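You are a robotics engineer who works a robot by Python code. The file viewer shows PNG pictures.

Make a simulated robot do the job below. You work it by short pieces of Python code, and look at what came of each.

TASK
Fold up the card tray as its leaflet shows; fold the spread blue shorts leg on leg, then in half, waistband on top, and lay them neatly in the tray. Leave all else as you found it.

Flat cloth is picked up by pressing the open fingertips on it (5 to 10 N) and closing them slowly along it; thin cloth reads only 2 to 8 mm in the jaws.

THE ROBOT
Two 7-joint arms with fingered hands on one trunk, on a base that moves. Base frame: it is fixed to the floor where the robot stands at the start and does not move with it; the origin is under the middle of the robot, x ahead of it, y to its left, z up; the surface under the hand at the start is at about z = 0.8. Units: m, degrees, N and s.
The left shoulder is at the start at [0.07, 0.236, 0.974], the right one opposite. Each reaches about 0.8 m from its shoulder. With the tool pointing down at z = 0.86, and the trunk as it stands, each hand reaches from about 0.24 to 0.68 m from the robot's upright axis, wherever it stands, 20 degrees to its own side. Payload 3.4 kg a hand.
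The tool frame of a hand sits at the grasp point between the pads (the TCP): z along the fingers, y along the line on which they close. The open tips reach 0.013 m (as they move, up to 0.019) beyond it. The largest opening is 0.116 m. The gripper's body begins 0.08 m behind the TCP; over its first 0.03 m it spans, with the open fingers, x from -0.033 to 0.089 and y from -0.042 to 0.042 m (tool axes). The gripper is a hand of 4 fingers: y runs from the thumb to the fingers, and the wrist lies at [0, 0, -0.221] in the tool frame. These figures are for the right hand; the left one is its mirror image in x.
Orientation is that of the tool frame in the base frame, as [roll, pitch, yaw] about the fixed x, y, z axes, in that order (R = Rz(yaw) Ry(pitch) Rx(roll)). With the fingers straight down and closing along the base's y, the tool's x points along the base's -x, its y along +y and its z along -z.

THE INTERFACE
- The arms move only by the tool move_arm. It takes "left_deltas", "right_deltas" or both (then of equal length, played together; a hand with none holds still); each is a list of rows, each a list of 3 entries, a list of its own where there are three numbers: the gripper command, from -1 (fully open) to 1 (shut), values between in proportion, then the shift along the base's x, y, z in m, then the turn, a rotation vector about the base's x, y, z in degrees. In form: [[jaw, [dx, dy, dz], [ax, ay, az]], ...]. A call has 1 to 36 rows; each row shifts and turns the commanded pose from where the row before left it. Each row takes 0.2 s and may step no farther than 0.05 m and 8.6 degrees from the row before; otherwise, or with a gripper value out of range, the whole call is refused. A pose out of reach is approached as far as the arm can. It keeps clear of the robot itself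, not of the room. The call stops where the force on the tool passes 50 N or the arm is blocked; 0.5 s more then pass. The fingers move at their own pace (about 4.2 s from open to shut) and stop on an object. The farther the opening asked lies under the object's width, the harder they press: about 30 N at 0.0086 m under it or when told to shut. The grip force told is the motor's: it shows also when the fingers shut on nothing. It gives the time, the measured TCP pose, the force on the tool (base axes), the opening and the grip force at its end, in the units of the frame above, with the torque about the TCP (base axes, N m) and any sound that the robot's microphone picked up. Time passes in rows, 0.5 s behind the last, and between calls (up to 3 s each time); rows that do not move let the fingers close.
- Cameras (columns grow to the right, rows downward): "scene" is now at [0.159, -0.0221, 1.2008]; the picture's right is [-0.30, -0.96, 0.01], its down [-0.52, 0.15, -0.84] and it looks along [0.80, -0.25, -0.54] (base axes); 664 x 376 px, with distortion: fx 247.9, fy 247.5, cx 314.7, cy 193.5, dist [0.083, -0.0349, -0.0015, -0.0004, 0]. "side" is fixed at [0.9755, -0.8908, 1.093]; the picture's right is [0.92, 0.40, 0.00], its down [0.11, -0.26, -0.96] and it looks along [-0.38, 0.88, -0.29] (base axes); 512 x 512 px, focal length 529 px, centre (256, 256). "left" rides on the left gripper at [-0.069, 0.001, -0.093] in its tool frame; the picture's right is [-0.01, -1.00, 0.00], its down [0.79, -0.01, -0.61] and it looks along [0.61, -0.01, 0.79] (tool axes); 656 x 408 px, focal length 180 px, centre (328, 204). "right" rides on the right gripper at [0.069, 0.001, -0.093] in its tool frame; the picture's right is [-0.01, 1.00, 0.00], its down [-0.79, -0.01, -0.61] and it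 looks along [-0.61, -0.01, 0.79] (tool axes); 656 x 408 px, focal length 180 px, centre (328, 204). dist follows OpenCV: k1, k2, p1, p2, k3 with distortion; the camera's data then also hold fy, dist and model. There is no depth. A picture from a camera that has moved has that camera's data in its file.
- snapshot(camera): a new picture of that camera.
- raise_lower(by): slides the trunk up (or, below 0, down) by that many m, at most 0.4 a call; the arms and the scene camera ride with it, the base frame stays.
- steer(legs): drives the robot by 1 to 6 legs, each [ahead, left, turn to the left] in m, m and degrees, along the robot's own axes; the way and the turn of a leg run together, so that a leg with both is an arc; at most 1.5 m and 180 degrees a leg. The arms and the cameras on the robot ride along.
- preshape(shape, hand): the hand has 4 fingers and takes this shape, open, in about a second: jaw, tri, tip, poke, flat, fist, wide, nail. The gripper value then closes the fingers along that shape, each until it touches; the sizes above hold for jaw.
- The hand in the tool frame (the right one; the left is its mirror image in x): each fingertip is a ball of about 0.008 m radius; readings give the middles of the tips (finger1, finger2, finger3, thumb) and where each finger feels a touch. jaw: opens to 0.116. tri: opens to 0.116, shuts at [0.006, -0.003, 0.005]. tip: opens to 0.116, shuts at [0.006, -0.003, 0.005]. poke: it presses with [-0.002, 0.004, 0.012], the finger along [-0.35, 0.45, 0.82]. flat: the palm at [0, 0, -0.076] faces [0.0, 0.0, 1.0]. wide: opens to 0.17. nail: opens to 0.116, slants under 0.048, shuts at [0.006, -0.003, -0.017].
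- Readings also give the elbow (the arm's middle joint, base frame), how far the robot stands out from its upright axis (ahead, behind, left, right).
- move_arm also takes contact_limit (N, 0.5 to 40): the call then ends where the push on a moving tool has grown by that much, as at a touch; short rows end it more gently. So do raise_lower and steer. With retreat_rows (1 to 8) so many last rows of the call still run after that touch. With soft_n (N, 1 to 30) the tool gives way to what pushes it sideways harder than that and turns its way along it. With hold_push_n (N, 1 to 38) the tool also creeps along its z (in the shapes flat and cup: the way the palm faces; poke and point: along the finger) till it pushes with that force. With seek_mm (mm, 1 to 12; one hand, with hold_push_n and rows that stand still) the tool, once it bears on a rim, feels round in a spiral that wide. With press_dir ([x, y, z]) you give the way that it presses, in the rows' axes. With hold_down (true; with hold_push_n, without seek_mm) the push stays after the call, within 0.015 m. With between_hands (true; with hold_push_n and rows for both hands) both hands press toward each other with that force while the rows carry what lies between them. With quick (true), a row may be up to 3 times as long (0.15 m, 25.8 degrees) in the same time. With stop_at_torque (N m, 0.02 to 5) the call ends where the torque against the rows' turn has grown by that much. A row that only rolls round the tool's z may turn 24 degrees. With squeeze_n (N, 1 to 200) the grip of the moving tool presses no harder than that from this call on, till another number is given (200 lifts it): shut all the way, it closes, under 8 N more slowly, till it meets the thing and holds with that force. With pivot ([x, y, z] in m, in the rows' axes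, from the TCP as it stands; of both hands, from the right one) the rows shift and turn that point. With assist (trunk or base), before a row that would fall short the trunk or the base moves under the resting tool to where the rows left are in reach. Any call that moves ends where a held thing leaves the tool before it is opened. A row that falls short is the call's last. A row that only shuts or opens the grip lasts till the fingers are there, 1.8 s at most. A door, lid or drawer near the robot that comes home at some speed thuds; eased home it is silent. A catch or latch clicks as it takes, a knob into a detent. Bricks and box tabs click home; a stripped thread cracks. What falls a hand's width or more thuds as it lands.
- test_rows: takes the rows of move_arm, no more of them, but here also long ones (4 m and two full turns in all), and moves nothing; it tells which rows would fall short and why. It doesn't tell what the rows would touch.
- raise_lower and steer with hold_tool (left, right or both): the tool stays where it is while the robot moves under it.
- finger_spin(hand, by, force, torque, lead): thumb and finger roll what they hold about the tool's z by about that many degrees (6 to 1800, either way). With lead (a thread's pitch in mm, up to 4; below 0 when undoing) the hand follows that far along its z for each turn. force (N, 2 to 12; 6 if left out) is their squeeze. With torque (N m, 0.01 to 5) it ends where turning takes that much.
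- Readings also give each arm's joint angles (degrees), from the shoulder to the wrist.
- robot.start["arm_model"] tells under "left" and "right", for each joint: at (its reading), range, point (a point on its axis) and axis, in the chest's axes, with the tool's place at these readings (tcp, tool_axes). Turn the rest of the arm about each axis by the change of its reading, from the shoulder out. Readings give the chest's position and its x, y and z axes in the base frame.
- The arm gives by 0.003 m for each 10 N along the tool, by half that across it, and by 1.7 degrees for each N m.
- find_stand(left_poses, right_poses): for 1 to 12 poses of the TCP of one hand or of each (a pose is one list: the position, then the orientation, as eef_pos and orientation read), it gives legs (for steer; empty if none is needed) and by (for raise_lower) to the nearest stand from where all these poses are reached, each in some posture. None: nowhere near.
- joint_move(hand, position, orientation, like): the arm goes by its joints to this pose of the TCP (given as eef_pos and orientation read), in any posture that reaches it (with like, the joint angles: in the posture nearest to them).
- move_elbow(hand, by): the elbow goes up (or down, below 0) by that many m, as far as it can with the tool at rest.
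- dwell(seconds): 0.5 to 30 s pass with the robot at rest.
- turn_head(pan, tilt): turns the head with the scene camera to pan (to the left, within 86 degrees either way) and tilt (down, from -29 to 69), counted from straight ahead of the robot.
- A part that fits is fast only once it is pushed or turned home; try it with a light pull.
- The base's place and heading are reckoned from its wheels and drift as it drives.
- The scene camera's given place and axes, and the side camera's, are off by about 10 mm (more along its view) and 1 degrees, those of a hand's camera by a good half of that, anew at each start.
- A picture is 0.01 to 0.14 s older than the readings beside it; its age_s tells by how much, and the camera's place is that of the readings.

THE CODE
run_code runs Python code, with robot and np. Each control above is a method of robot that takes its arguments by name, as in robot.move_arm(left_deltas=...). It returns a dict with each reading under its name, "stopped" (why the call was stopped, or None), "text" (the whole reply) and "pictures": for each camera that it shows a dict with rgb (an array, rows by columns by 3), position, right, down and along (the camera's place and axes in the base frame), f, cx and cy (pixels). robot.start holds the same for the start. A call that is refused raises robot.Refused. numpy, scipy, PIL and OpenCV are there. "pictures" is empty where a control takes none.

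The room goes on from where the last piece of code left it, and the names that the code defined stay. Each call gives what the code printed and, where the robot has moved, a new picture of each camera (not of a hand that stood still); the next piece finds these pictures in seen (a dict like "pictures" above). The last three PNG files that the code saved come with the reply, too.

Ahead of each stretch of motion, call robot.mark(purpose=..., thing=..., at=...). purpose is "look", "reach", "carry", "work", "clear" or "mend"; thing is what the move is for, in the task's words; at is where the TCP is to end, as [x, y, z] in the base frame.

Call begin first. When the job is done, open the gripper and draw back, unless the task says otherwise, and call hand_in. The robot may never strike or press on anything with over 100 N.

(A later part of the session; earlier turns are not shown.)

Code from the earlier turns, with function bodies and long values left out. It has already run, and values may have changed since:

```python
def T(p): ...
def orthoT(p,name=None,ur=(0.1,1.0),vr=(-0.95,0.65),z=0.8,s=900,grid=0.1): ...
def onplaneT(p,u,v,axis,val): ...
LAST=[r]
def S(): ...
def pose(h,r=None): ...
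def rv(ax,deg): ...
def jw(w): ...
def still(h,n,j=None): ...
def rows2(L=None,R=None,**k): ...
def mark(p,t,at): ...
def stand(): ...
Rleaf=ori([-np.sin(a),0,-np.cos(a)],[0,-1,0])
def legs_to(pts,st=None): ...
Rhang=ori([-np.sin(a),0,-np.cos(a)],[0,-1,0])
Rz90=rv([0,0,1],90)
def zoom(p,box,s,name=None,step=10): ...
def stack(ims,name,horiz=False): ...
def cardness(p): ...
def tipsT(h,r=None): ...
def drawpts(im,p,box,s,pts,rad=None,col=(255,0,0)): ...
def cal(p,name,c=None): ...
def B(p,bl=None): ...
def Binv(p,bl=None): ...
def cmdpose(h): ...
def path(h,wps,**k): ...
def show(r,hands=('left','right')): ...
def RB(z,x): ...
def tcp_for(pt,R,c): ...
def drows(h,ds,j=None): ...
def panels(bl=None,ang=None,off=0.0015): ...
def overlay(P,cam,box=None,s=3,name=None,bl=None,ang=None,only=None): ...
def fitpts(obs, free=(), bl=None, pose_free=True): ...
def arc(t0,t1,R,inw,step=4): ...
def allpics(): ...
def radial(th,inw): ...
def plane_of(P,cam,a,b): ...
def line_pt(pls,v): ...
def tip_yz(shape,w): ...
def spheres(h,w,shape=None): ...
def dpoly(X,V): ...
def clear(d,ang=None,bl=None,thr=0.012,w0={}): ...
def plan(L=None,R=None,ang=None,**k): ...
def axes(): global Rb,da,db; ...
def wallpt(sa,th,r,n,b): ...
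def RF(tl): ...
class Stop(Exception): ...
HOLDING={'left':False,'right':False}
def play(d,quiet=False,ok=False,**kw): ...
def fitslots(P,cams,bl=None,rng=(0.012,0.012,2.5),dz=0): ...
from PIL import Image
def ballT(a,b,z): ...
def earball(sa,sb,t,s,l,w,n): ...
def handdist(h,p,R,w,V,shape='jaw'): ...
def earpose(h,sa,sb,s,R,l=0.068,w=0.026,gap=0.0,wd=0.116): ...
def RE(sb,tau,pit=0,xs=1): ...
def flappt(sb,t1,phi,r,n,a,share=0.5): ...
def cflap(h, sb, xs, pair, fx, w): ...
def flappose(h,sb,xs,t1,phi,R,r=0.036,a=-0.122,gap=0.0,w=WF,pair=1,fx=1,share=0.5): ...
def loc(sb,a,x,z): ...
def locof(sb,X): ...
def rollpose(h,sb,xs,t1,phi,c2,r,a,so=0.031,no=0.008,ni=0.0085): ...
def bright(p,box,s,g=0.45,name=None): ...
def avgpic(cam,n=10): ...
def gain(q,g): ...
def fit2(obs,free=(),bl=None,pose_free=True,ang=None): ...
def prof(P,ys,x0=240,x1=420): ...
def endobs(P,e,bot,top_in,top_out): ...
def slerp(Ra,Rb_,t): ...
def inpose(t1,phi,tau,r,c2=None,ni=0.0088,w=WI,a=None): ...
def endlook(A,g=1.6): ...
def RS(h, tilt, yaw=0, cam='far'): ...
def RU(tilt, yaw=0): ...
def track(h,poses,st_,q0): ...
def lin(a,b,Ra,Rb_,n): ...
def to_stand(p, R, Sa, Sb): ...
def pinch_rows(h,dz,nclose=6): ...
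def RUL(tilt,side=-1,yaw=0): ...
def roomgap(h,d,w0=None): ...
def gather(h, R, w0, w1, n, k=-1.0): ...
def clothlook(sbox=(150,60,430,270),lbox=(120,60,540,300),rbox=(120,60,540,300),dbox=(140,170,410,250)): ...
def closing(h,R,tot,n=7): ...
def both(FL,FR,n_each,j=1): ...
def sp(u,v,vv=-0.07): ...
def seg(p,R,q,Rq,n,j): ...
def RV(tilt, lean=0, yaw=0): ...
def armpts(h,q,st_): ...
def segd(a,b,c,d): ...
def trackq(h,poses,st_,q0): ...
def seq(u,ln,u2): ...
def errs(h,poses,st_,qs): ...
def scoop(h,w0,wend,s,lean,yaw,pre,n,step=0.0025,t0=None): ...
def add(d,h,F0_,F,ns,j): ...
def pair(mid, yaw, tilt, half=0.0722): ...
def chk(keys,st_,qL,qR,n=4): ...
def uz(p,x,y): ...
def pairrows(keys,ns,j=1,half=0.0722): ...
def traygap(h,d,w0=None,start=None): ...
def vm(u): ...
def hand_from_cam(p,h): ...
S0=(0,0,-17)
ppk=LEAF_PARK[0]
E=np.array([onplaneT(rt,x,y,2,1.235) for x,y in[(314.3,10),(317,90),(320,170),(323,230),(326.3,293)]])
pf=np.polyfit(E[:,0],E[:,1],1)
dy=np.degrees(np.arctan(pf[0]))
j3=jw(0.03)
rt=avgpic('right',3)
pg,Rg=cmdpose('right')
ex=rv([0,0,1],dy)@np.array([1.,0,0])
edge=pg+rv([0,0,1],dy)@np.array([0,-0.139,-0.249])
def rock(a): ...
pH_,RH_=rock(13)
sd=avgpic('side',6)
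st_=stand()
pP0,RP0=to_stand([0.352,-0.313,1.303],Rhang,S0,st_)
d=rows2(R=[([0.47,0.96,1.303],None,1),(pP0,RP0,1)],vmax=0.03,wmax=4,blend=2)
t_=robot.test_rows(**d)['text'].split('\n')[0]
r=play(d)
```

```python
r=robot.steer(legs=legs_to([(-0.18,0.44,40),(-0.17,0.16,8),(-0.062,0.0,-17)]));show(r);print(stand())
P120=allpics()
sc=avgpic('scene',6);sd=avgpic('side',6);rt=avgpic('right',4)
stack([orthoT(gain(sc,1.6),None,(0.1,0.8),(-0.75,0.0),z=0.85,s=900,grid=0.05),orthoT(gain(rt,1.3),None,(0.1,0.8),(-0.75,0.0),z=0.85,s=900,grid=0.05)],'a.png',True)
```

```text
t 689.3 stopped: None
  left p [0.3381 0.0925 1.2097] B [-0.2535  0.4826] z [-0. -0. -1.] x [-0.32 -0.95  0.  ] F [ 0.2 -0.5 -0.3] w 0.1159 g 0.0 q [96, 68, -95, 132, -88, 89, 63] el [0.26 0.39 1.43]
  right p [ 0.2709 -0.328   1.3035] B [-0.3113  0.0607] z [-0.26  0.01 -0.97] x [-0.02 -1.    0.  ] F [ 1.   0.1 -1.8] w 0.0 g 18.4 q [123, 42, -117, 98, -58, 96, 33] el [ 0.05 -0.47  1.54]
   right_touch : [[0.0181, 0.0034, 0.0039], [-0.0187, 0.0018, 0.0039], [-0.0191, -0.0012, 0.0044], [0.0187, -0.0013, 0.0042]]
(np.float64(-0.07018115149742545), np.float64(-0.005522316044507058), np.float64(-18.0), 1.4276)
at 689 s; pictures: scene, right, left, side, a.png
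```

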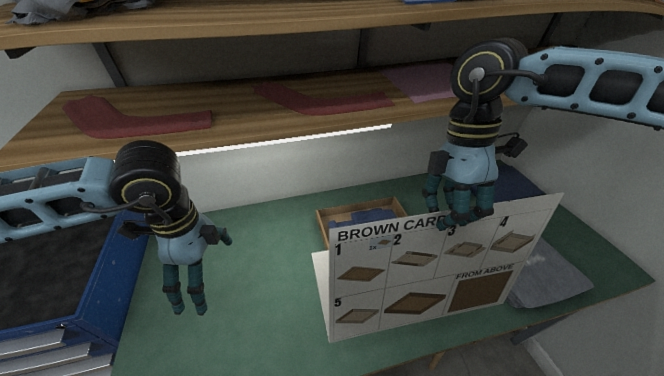

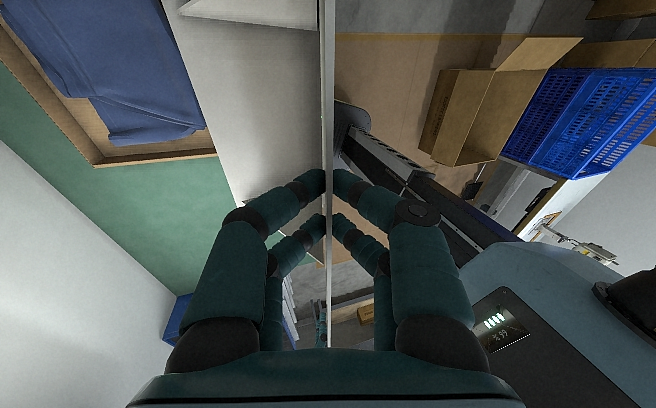

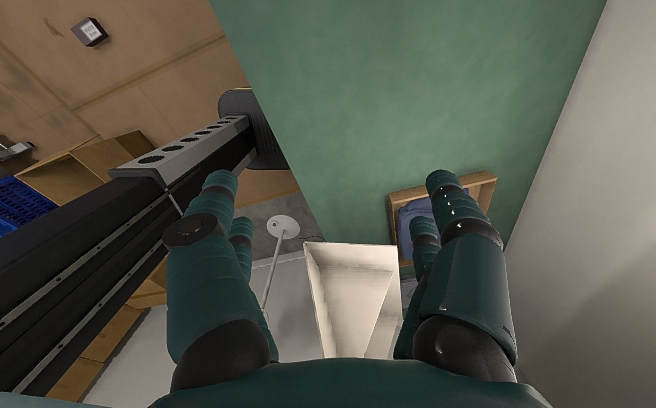

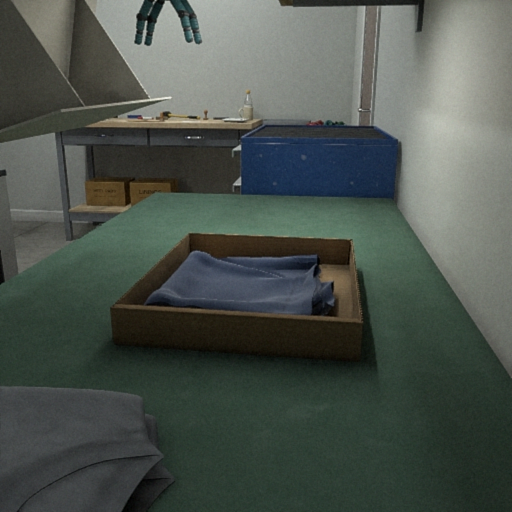

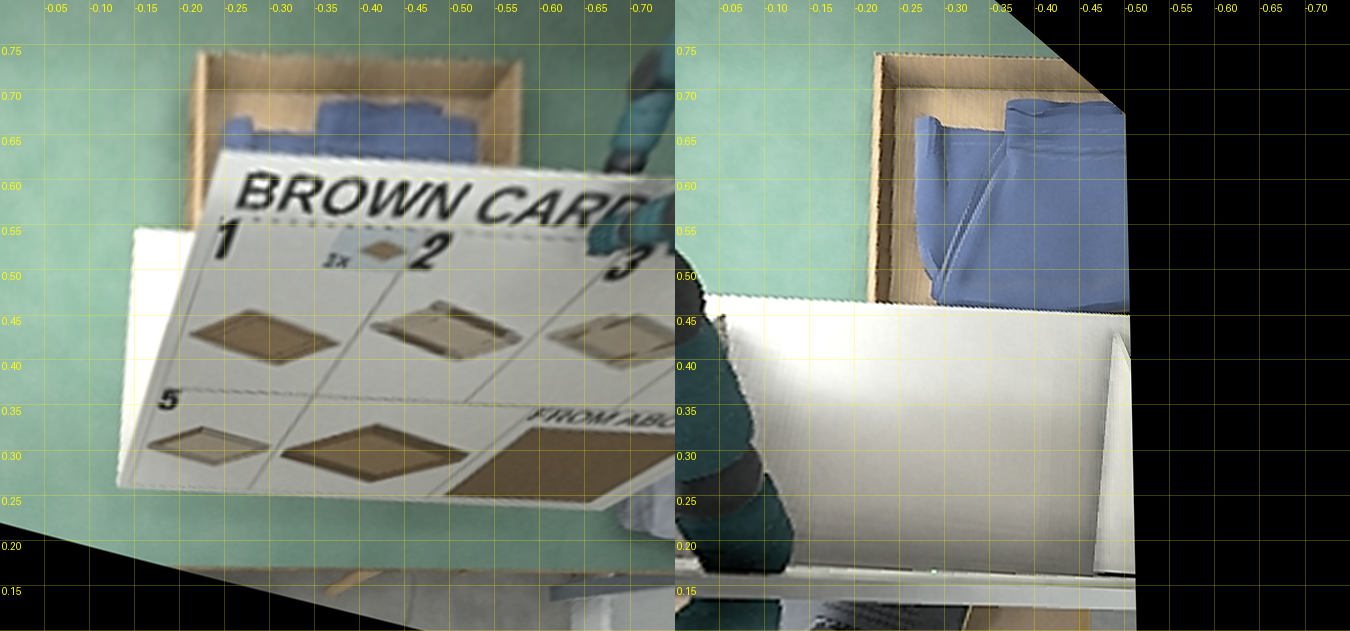

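```python
gT=np.array([0.3547,-0.315,1.0496])
mark('carry','leaflet (back to its place)',gT)
r=robot.raise_lower(by=-0.183);LAST[0]=r;print(r['stopped'],stand(),pose('right')[0])
edge=gT+[-0.139,0,-0.249]
def rockT(a): Q=rv([0,-1,0],a);return edge+Q@(gT-edge),Q@Rleaf
pT,RT_=rockT(13);print(pT,np.round(RT_[:,2],2))
d=rows2(R=[(pT+[0,0,0.008],RT_,1)],vmax=0.02,wmax=3)
print(robot.test_rows(**d)['text'].split('\n')[0])
r=play(d)
F1=T(S()['right_wrist_force'])
sd=avgpic('side',6);zoom(gain(sd,1.4),(0,90,260,360),4,'c.png',step=10)
```

```text
None (np.float64(-0.07018115149742545), np.float64(-0.005522316044507058), np.float64(-18.0), 1.244) [ 0.2711 -0.3291  1.1205]
[ 0.2951 -0.315   1.0745] [-0.26  0.   -0.97]
every row is in reach
t 693.4 stopped: None
  right p [ 0.2955 -0.3153  1.0821] B [-0.287  0.074] z [-0.26 -0.   -0.97] x [-0.01 -1.    0.  ] F [ 0.5  0.3 -0.1] w 0.0 g 18.3 q [118, 36, -117, 94, -60, 92, 32] el [ 0.08 -0.45  1.34]
   right_touch : [[0.0189, 0.0027, 0.0039], [-0.0179, 0.0024, 0.0052], [-0.0186, -0.0005, 0.0035], [0.0197, 0.0006, 0.0046]]
at 693 s; pictures: scene, right, left, side, c.png
```

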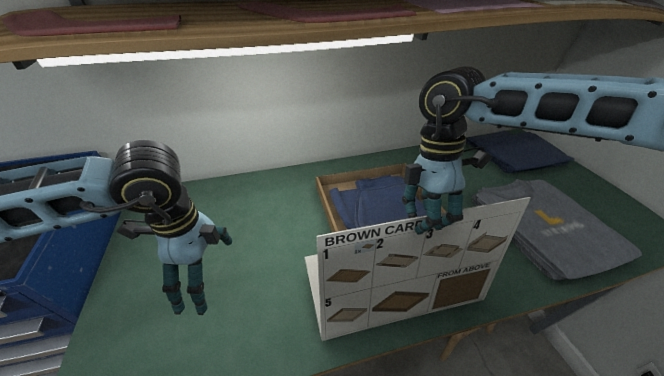

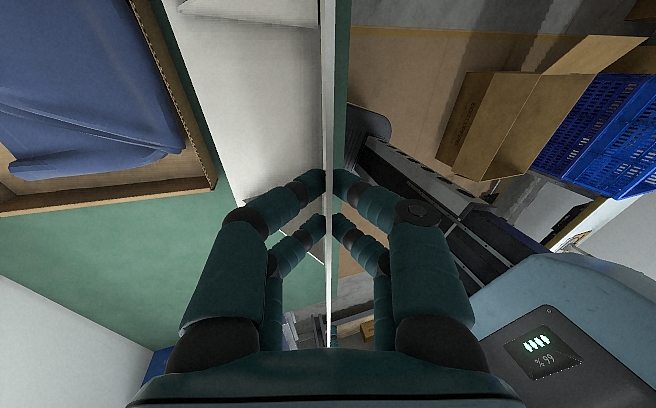

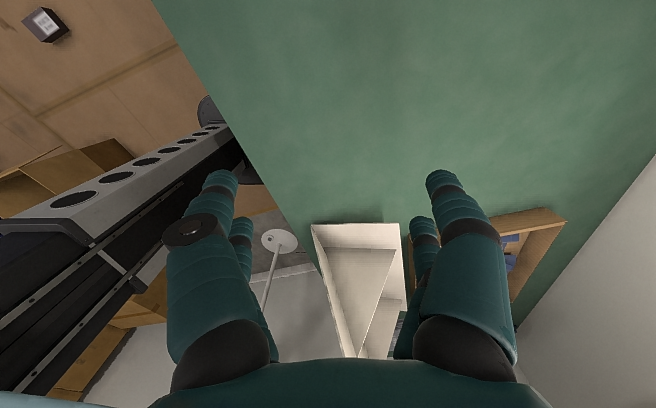

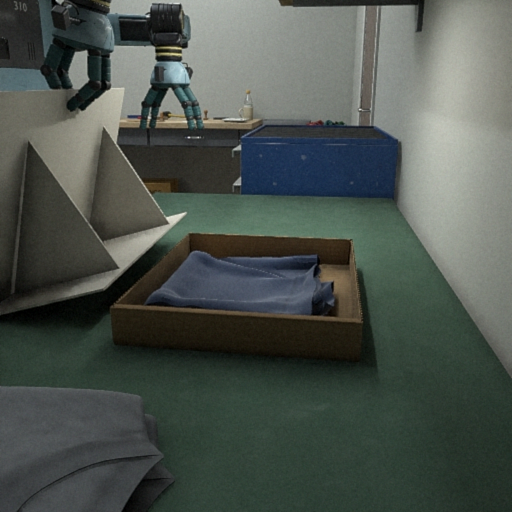

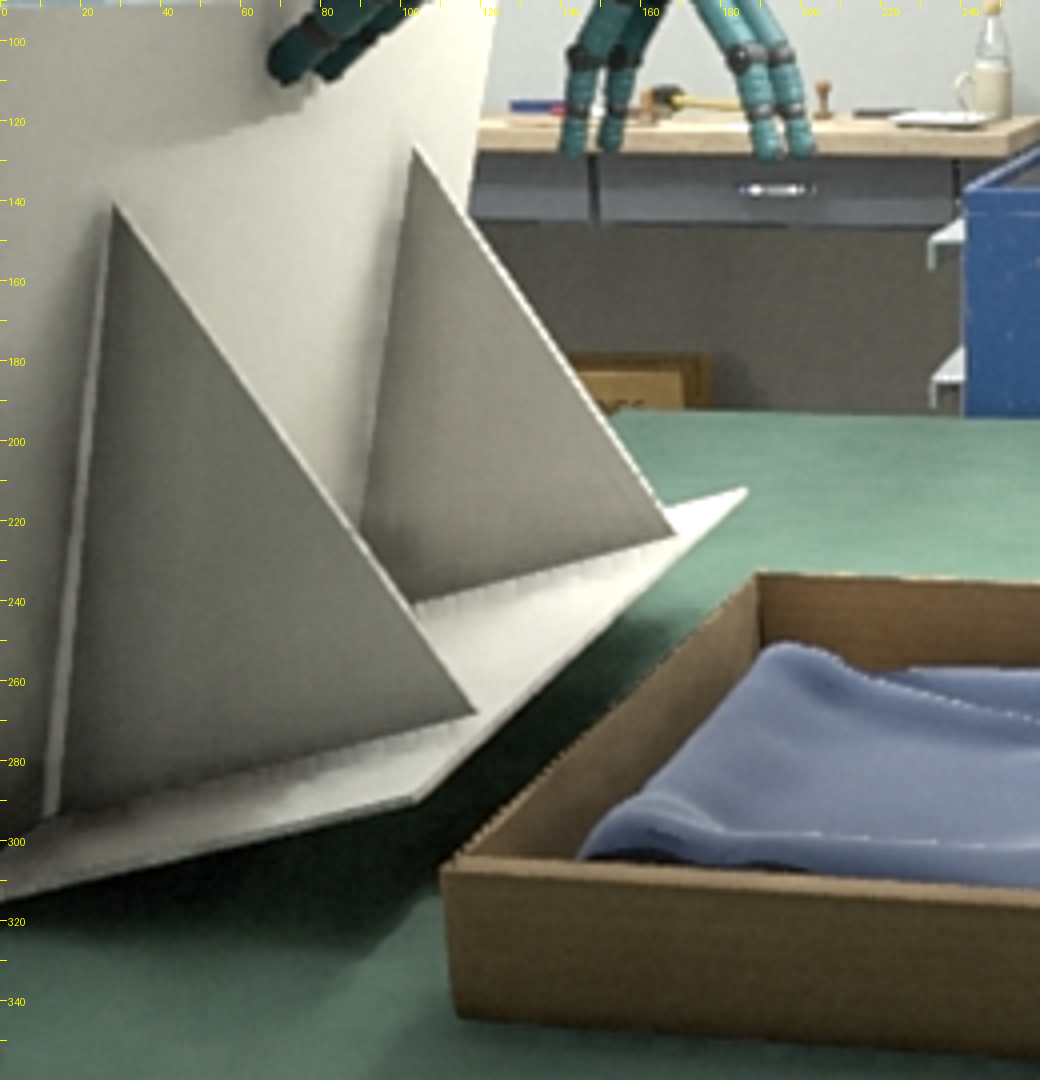

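```python
print('rear L',onplaneT(sd,187,212,1,-0.105),'rear R',onplaneT(sd,104,290,1,-0.525),'edge pt',onplaneT(sd,0,316,1,-0.525))
s00=cal(robot.start['pictures']['side'],'side')
print('orig rear L',onplaneT(s00,185,240.5,1,-0.105),'orig rear R',onplaneT(s00,107,325,1,-0.525),onplaneT(s00,0,322,1,-0.525))
print(T(S()['right_wrist_force']),T(S()['right_wrist_torque']))
lf=avgpic('left',4);zoom(gain(lf,1.3),(290,205,430,300),7,'b.png',step=10)
```

```text
rear L [ 0.4101 -0.105   0.8655] rear R [ 0.4047 -0.525   0.8548] edge pt [ 0.2565 -0.525   0.8109]
orig rear L [ 0.4036 -0.105   0.8055] orig rear R [ 0.4045 -0.525   0.806 ] [ 0.2552 -0.525   0.8022]
[ 0.4995  0.2656 -0.1   ] [-0.0529 -0.0361  0.    ]
at 693 s; pictures: b.png
```

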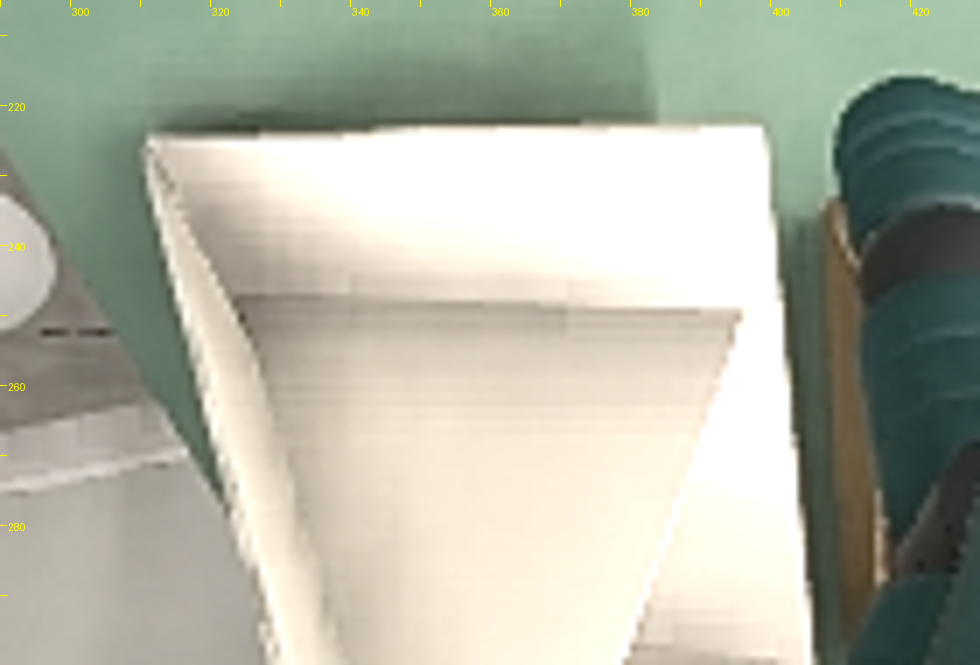

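```python
F_=[(rockT(13)[0]+[0,0,0.0025],rockT(13)[1]),(rockT(9)[0]+[0,0,0.002],rockT(9)[1]),(rockT(4.5)[0]+[0,0,0.0015],rockT(4.5)[1]),(rockT(0)[0]+[0,0,0.0008],rockT(0)[1])]
d={};add(d,'right',pose('right'),F_,[2,3,3,4],1)
print(robot.test_rows(**d)['text'].split('\n')[0])
r=play(d,contact_limit=12)
sd=avgpic('side',6)
stack([zoom(gain(sd,1.4),(0,90,260,360),2.6,step=10),zoom(gain(s00|{'f32':s00['rgb'].astype(float)},1.4),(0,90,260,360),2.6,step=10)],'c.png',True)
```

```text
every row is in reach
t 696.9 stopped: None
  right p [ 0.3554 -0.3144  1.0506] B [-0.2272  0.0762] z [-0.47 -0.   -0.88] x [ 0.01 -1.   -0.  ] F [ 2.  -0.2  1. ] w 0.0 g 18.1 q [104, 14, -118, 55, -57, 105, 17] el [ 0.16 -0.38  1.29]
   right_touch : [[0.0194, 0.0032, 0.004], [-0.0173, 0.0022, 0.0054], [-0.0188, -0.001, 0.0039], [0.0178, 0.0001, 0.0034]]
at 697 s; pictures: scene, right, side, c.png
```

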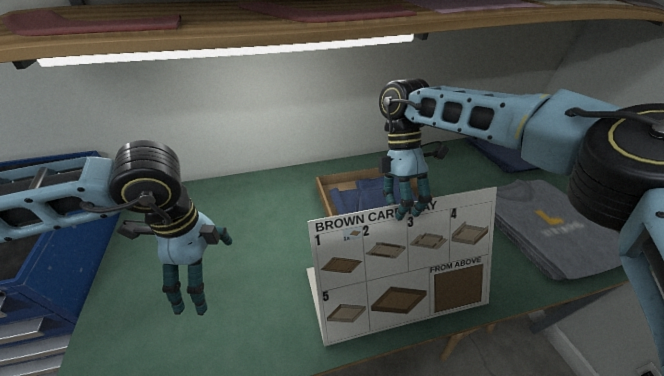

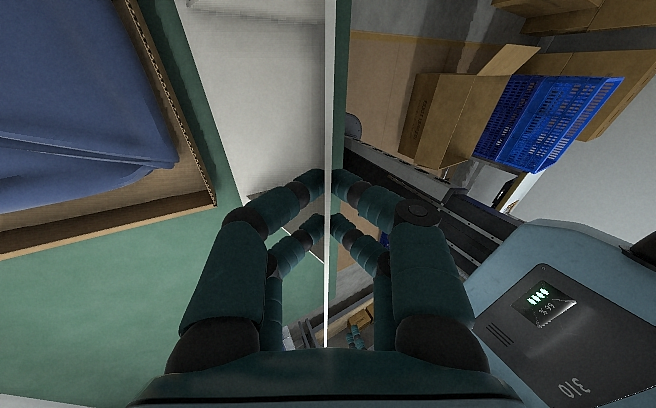

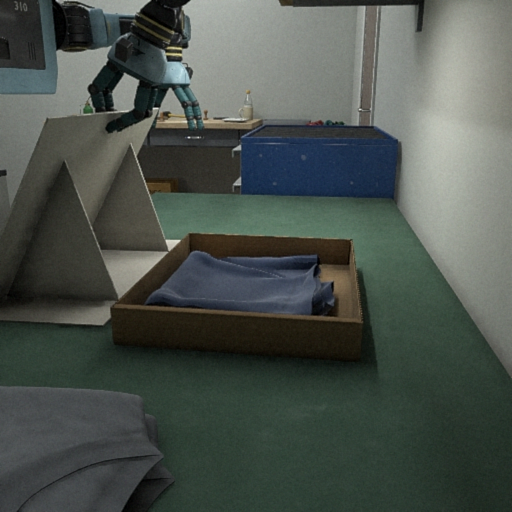

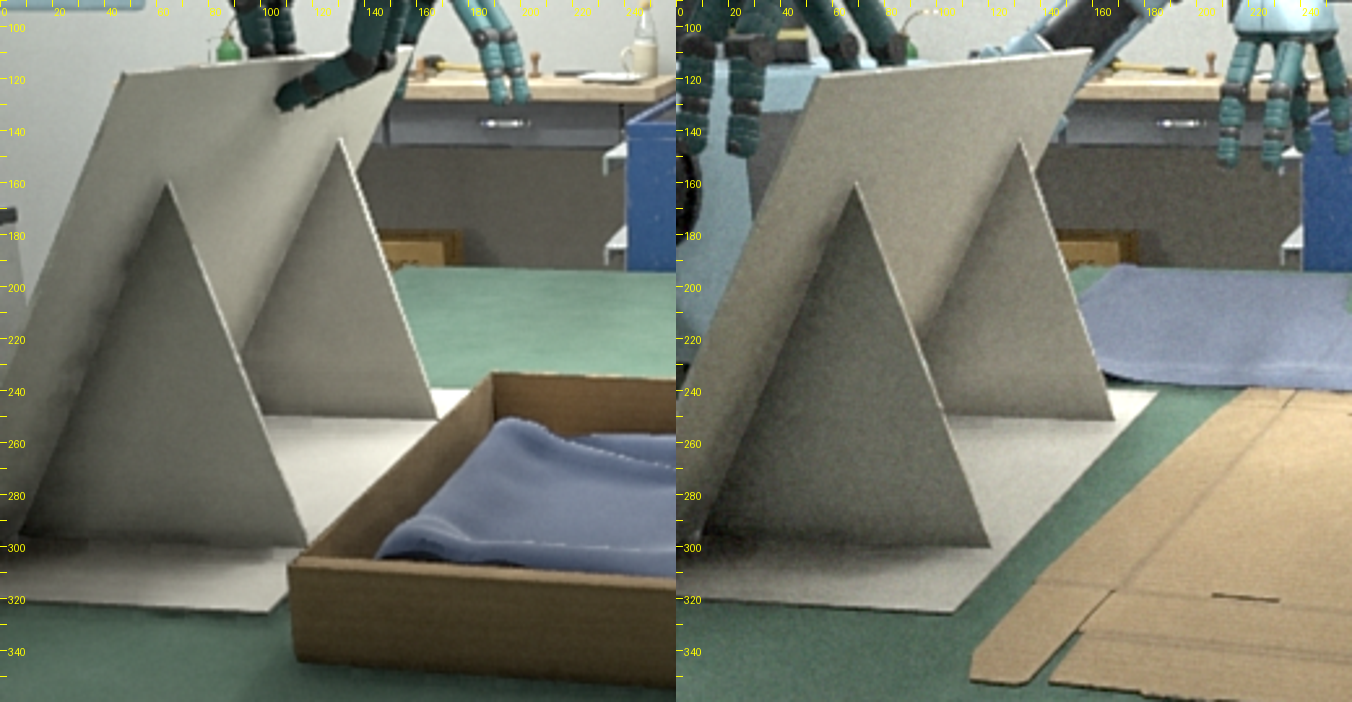

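```python
HOLDING['right']=False
pR,RR_=pose('right');j4=jw(0.04)
d={'right_deltas':still('right',6,j4)}
add(d,'right',(pR,RR_),[(pR-0.042*RR_[:,2],RR_),([0.362,-0.315,1.128],RU(-15))],[3,4],j4)
add(d,'right',([0.362,-0.315,1.128],RU(-15)),[([0.30,-0.31,1.15],RU(-5,-6)),([0.22,-0.29,1.15],RU(0,-14))],[5,7],-1)
print(robot.test_rows(**d)['text'].split('\n')[0],traygap('right',d))
assert traygap('right',d)[0][1]>0.01
mark('clear','leaflet',[0.22,-0.29,1.15])
r=play(d)
Pend=allpics();sc=avgpic('scene',8);sd=avgpic('side',8);rt=avgpic('right',4);lf=avgpic('left',4)
zoom(gain(sc,1.5),(200,90,664,376),2.8,'a.png',step=20)
s0im=robot.start['pictures']['side']['rgb'].astype(float)
stack([Image.fromarray(robot.start['pictures']['side']['rgb']).resize((700,700)),Image.fromarray(np.clip(sd['f32'],0,255).astype(np.uint8)).resize((700,700))],'b.png',True)
```

```text
every row is in reach (array([0.186, 0.019, 0.224]), array([5, 8, 5]))
t 703.2 stopped: None
  right p [ 0.2186 -0.2903  1.1492] B [-0.3645  0.0973] z [ 0.  0. -1.] x [-0.24 -0.97 -0.  ] F [0.7 0.1 0. ] w 0.1153 g 0.0 q [136, 54, -115, 124, -61, 88, 60] el [-0.01 -0.49  1.36]
at 703 s; pictures: scene, right, side, a.png, b.png
```

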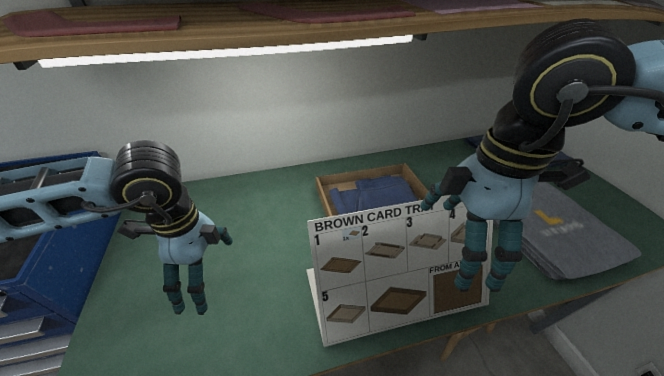

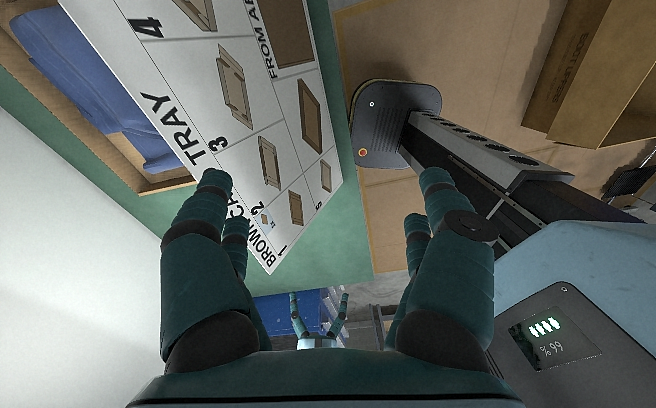

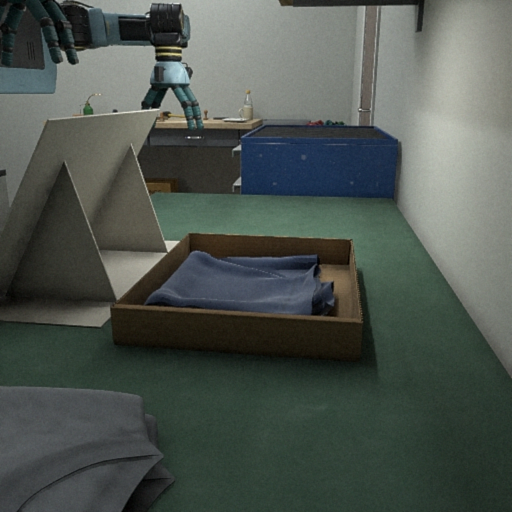

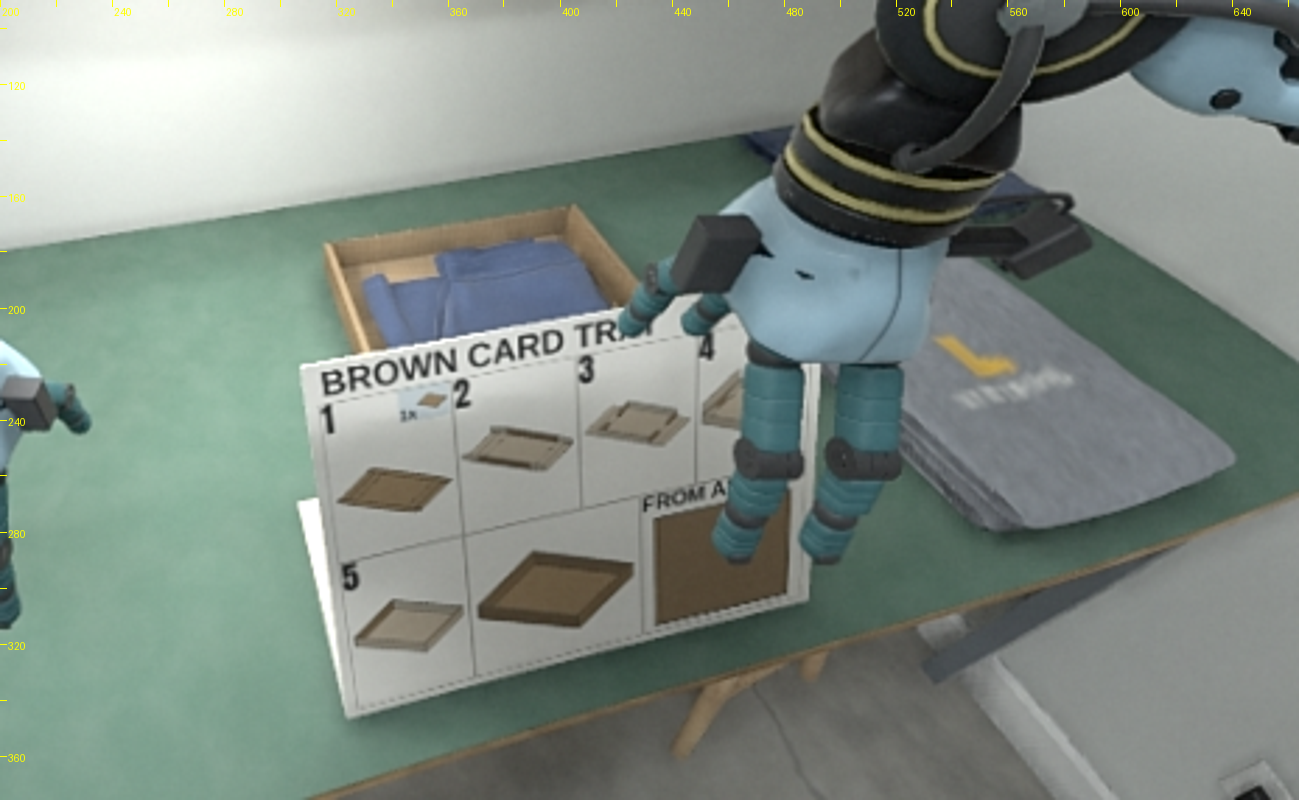

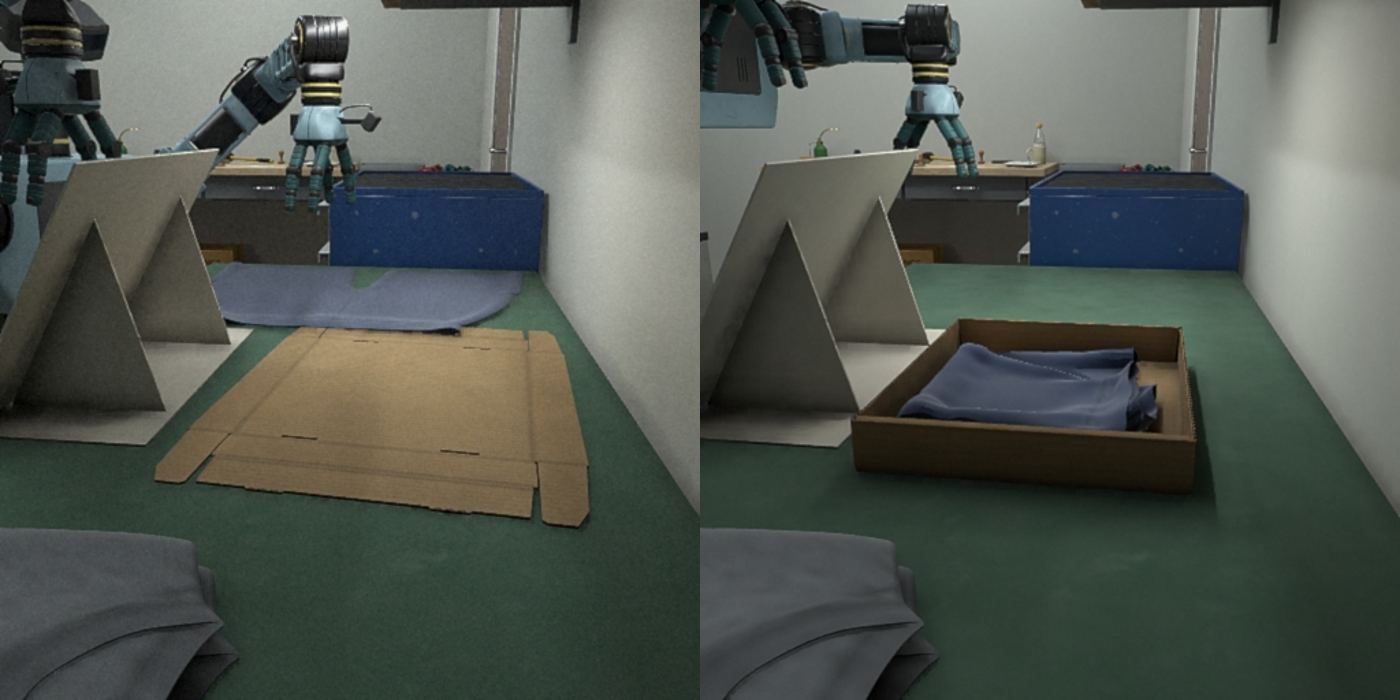

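Request:
hand_in()

```text
Handed in.
```

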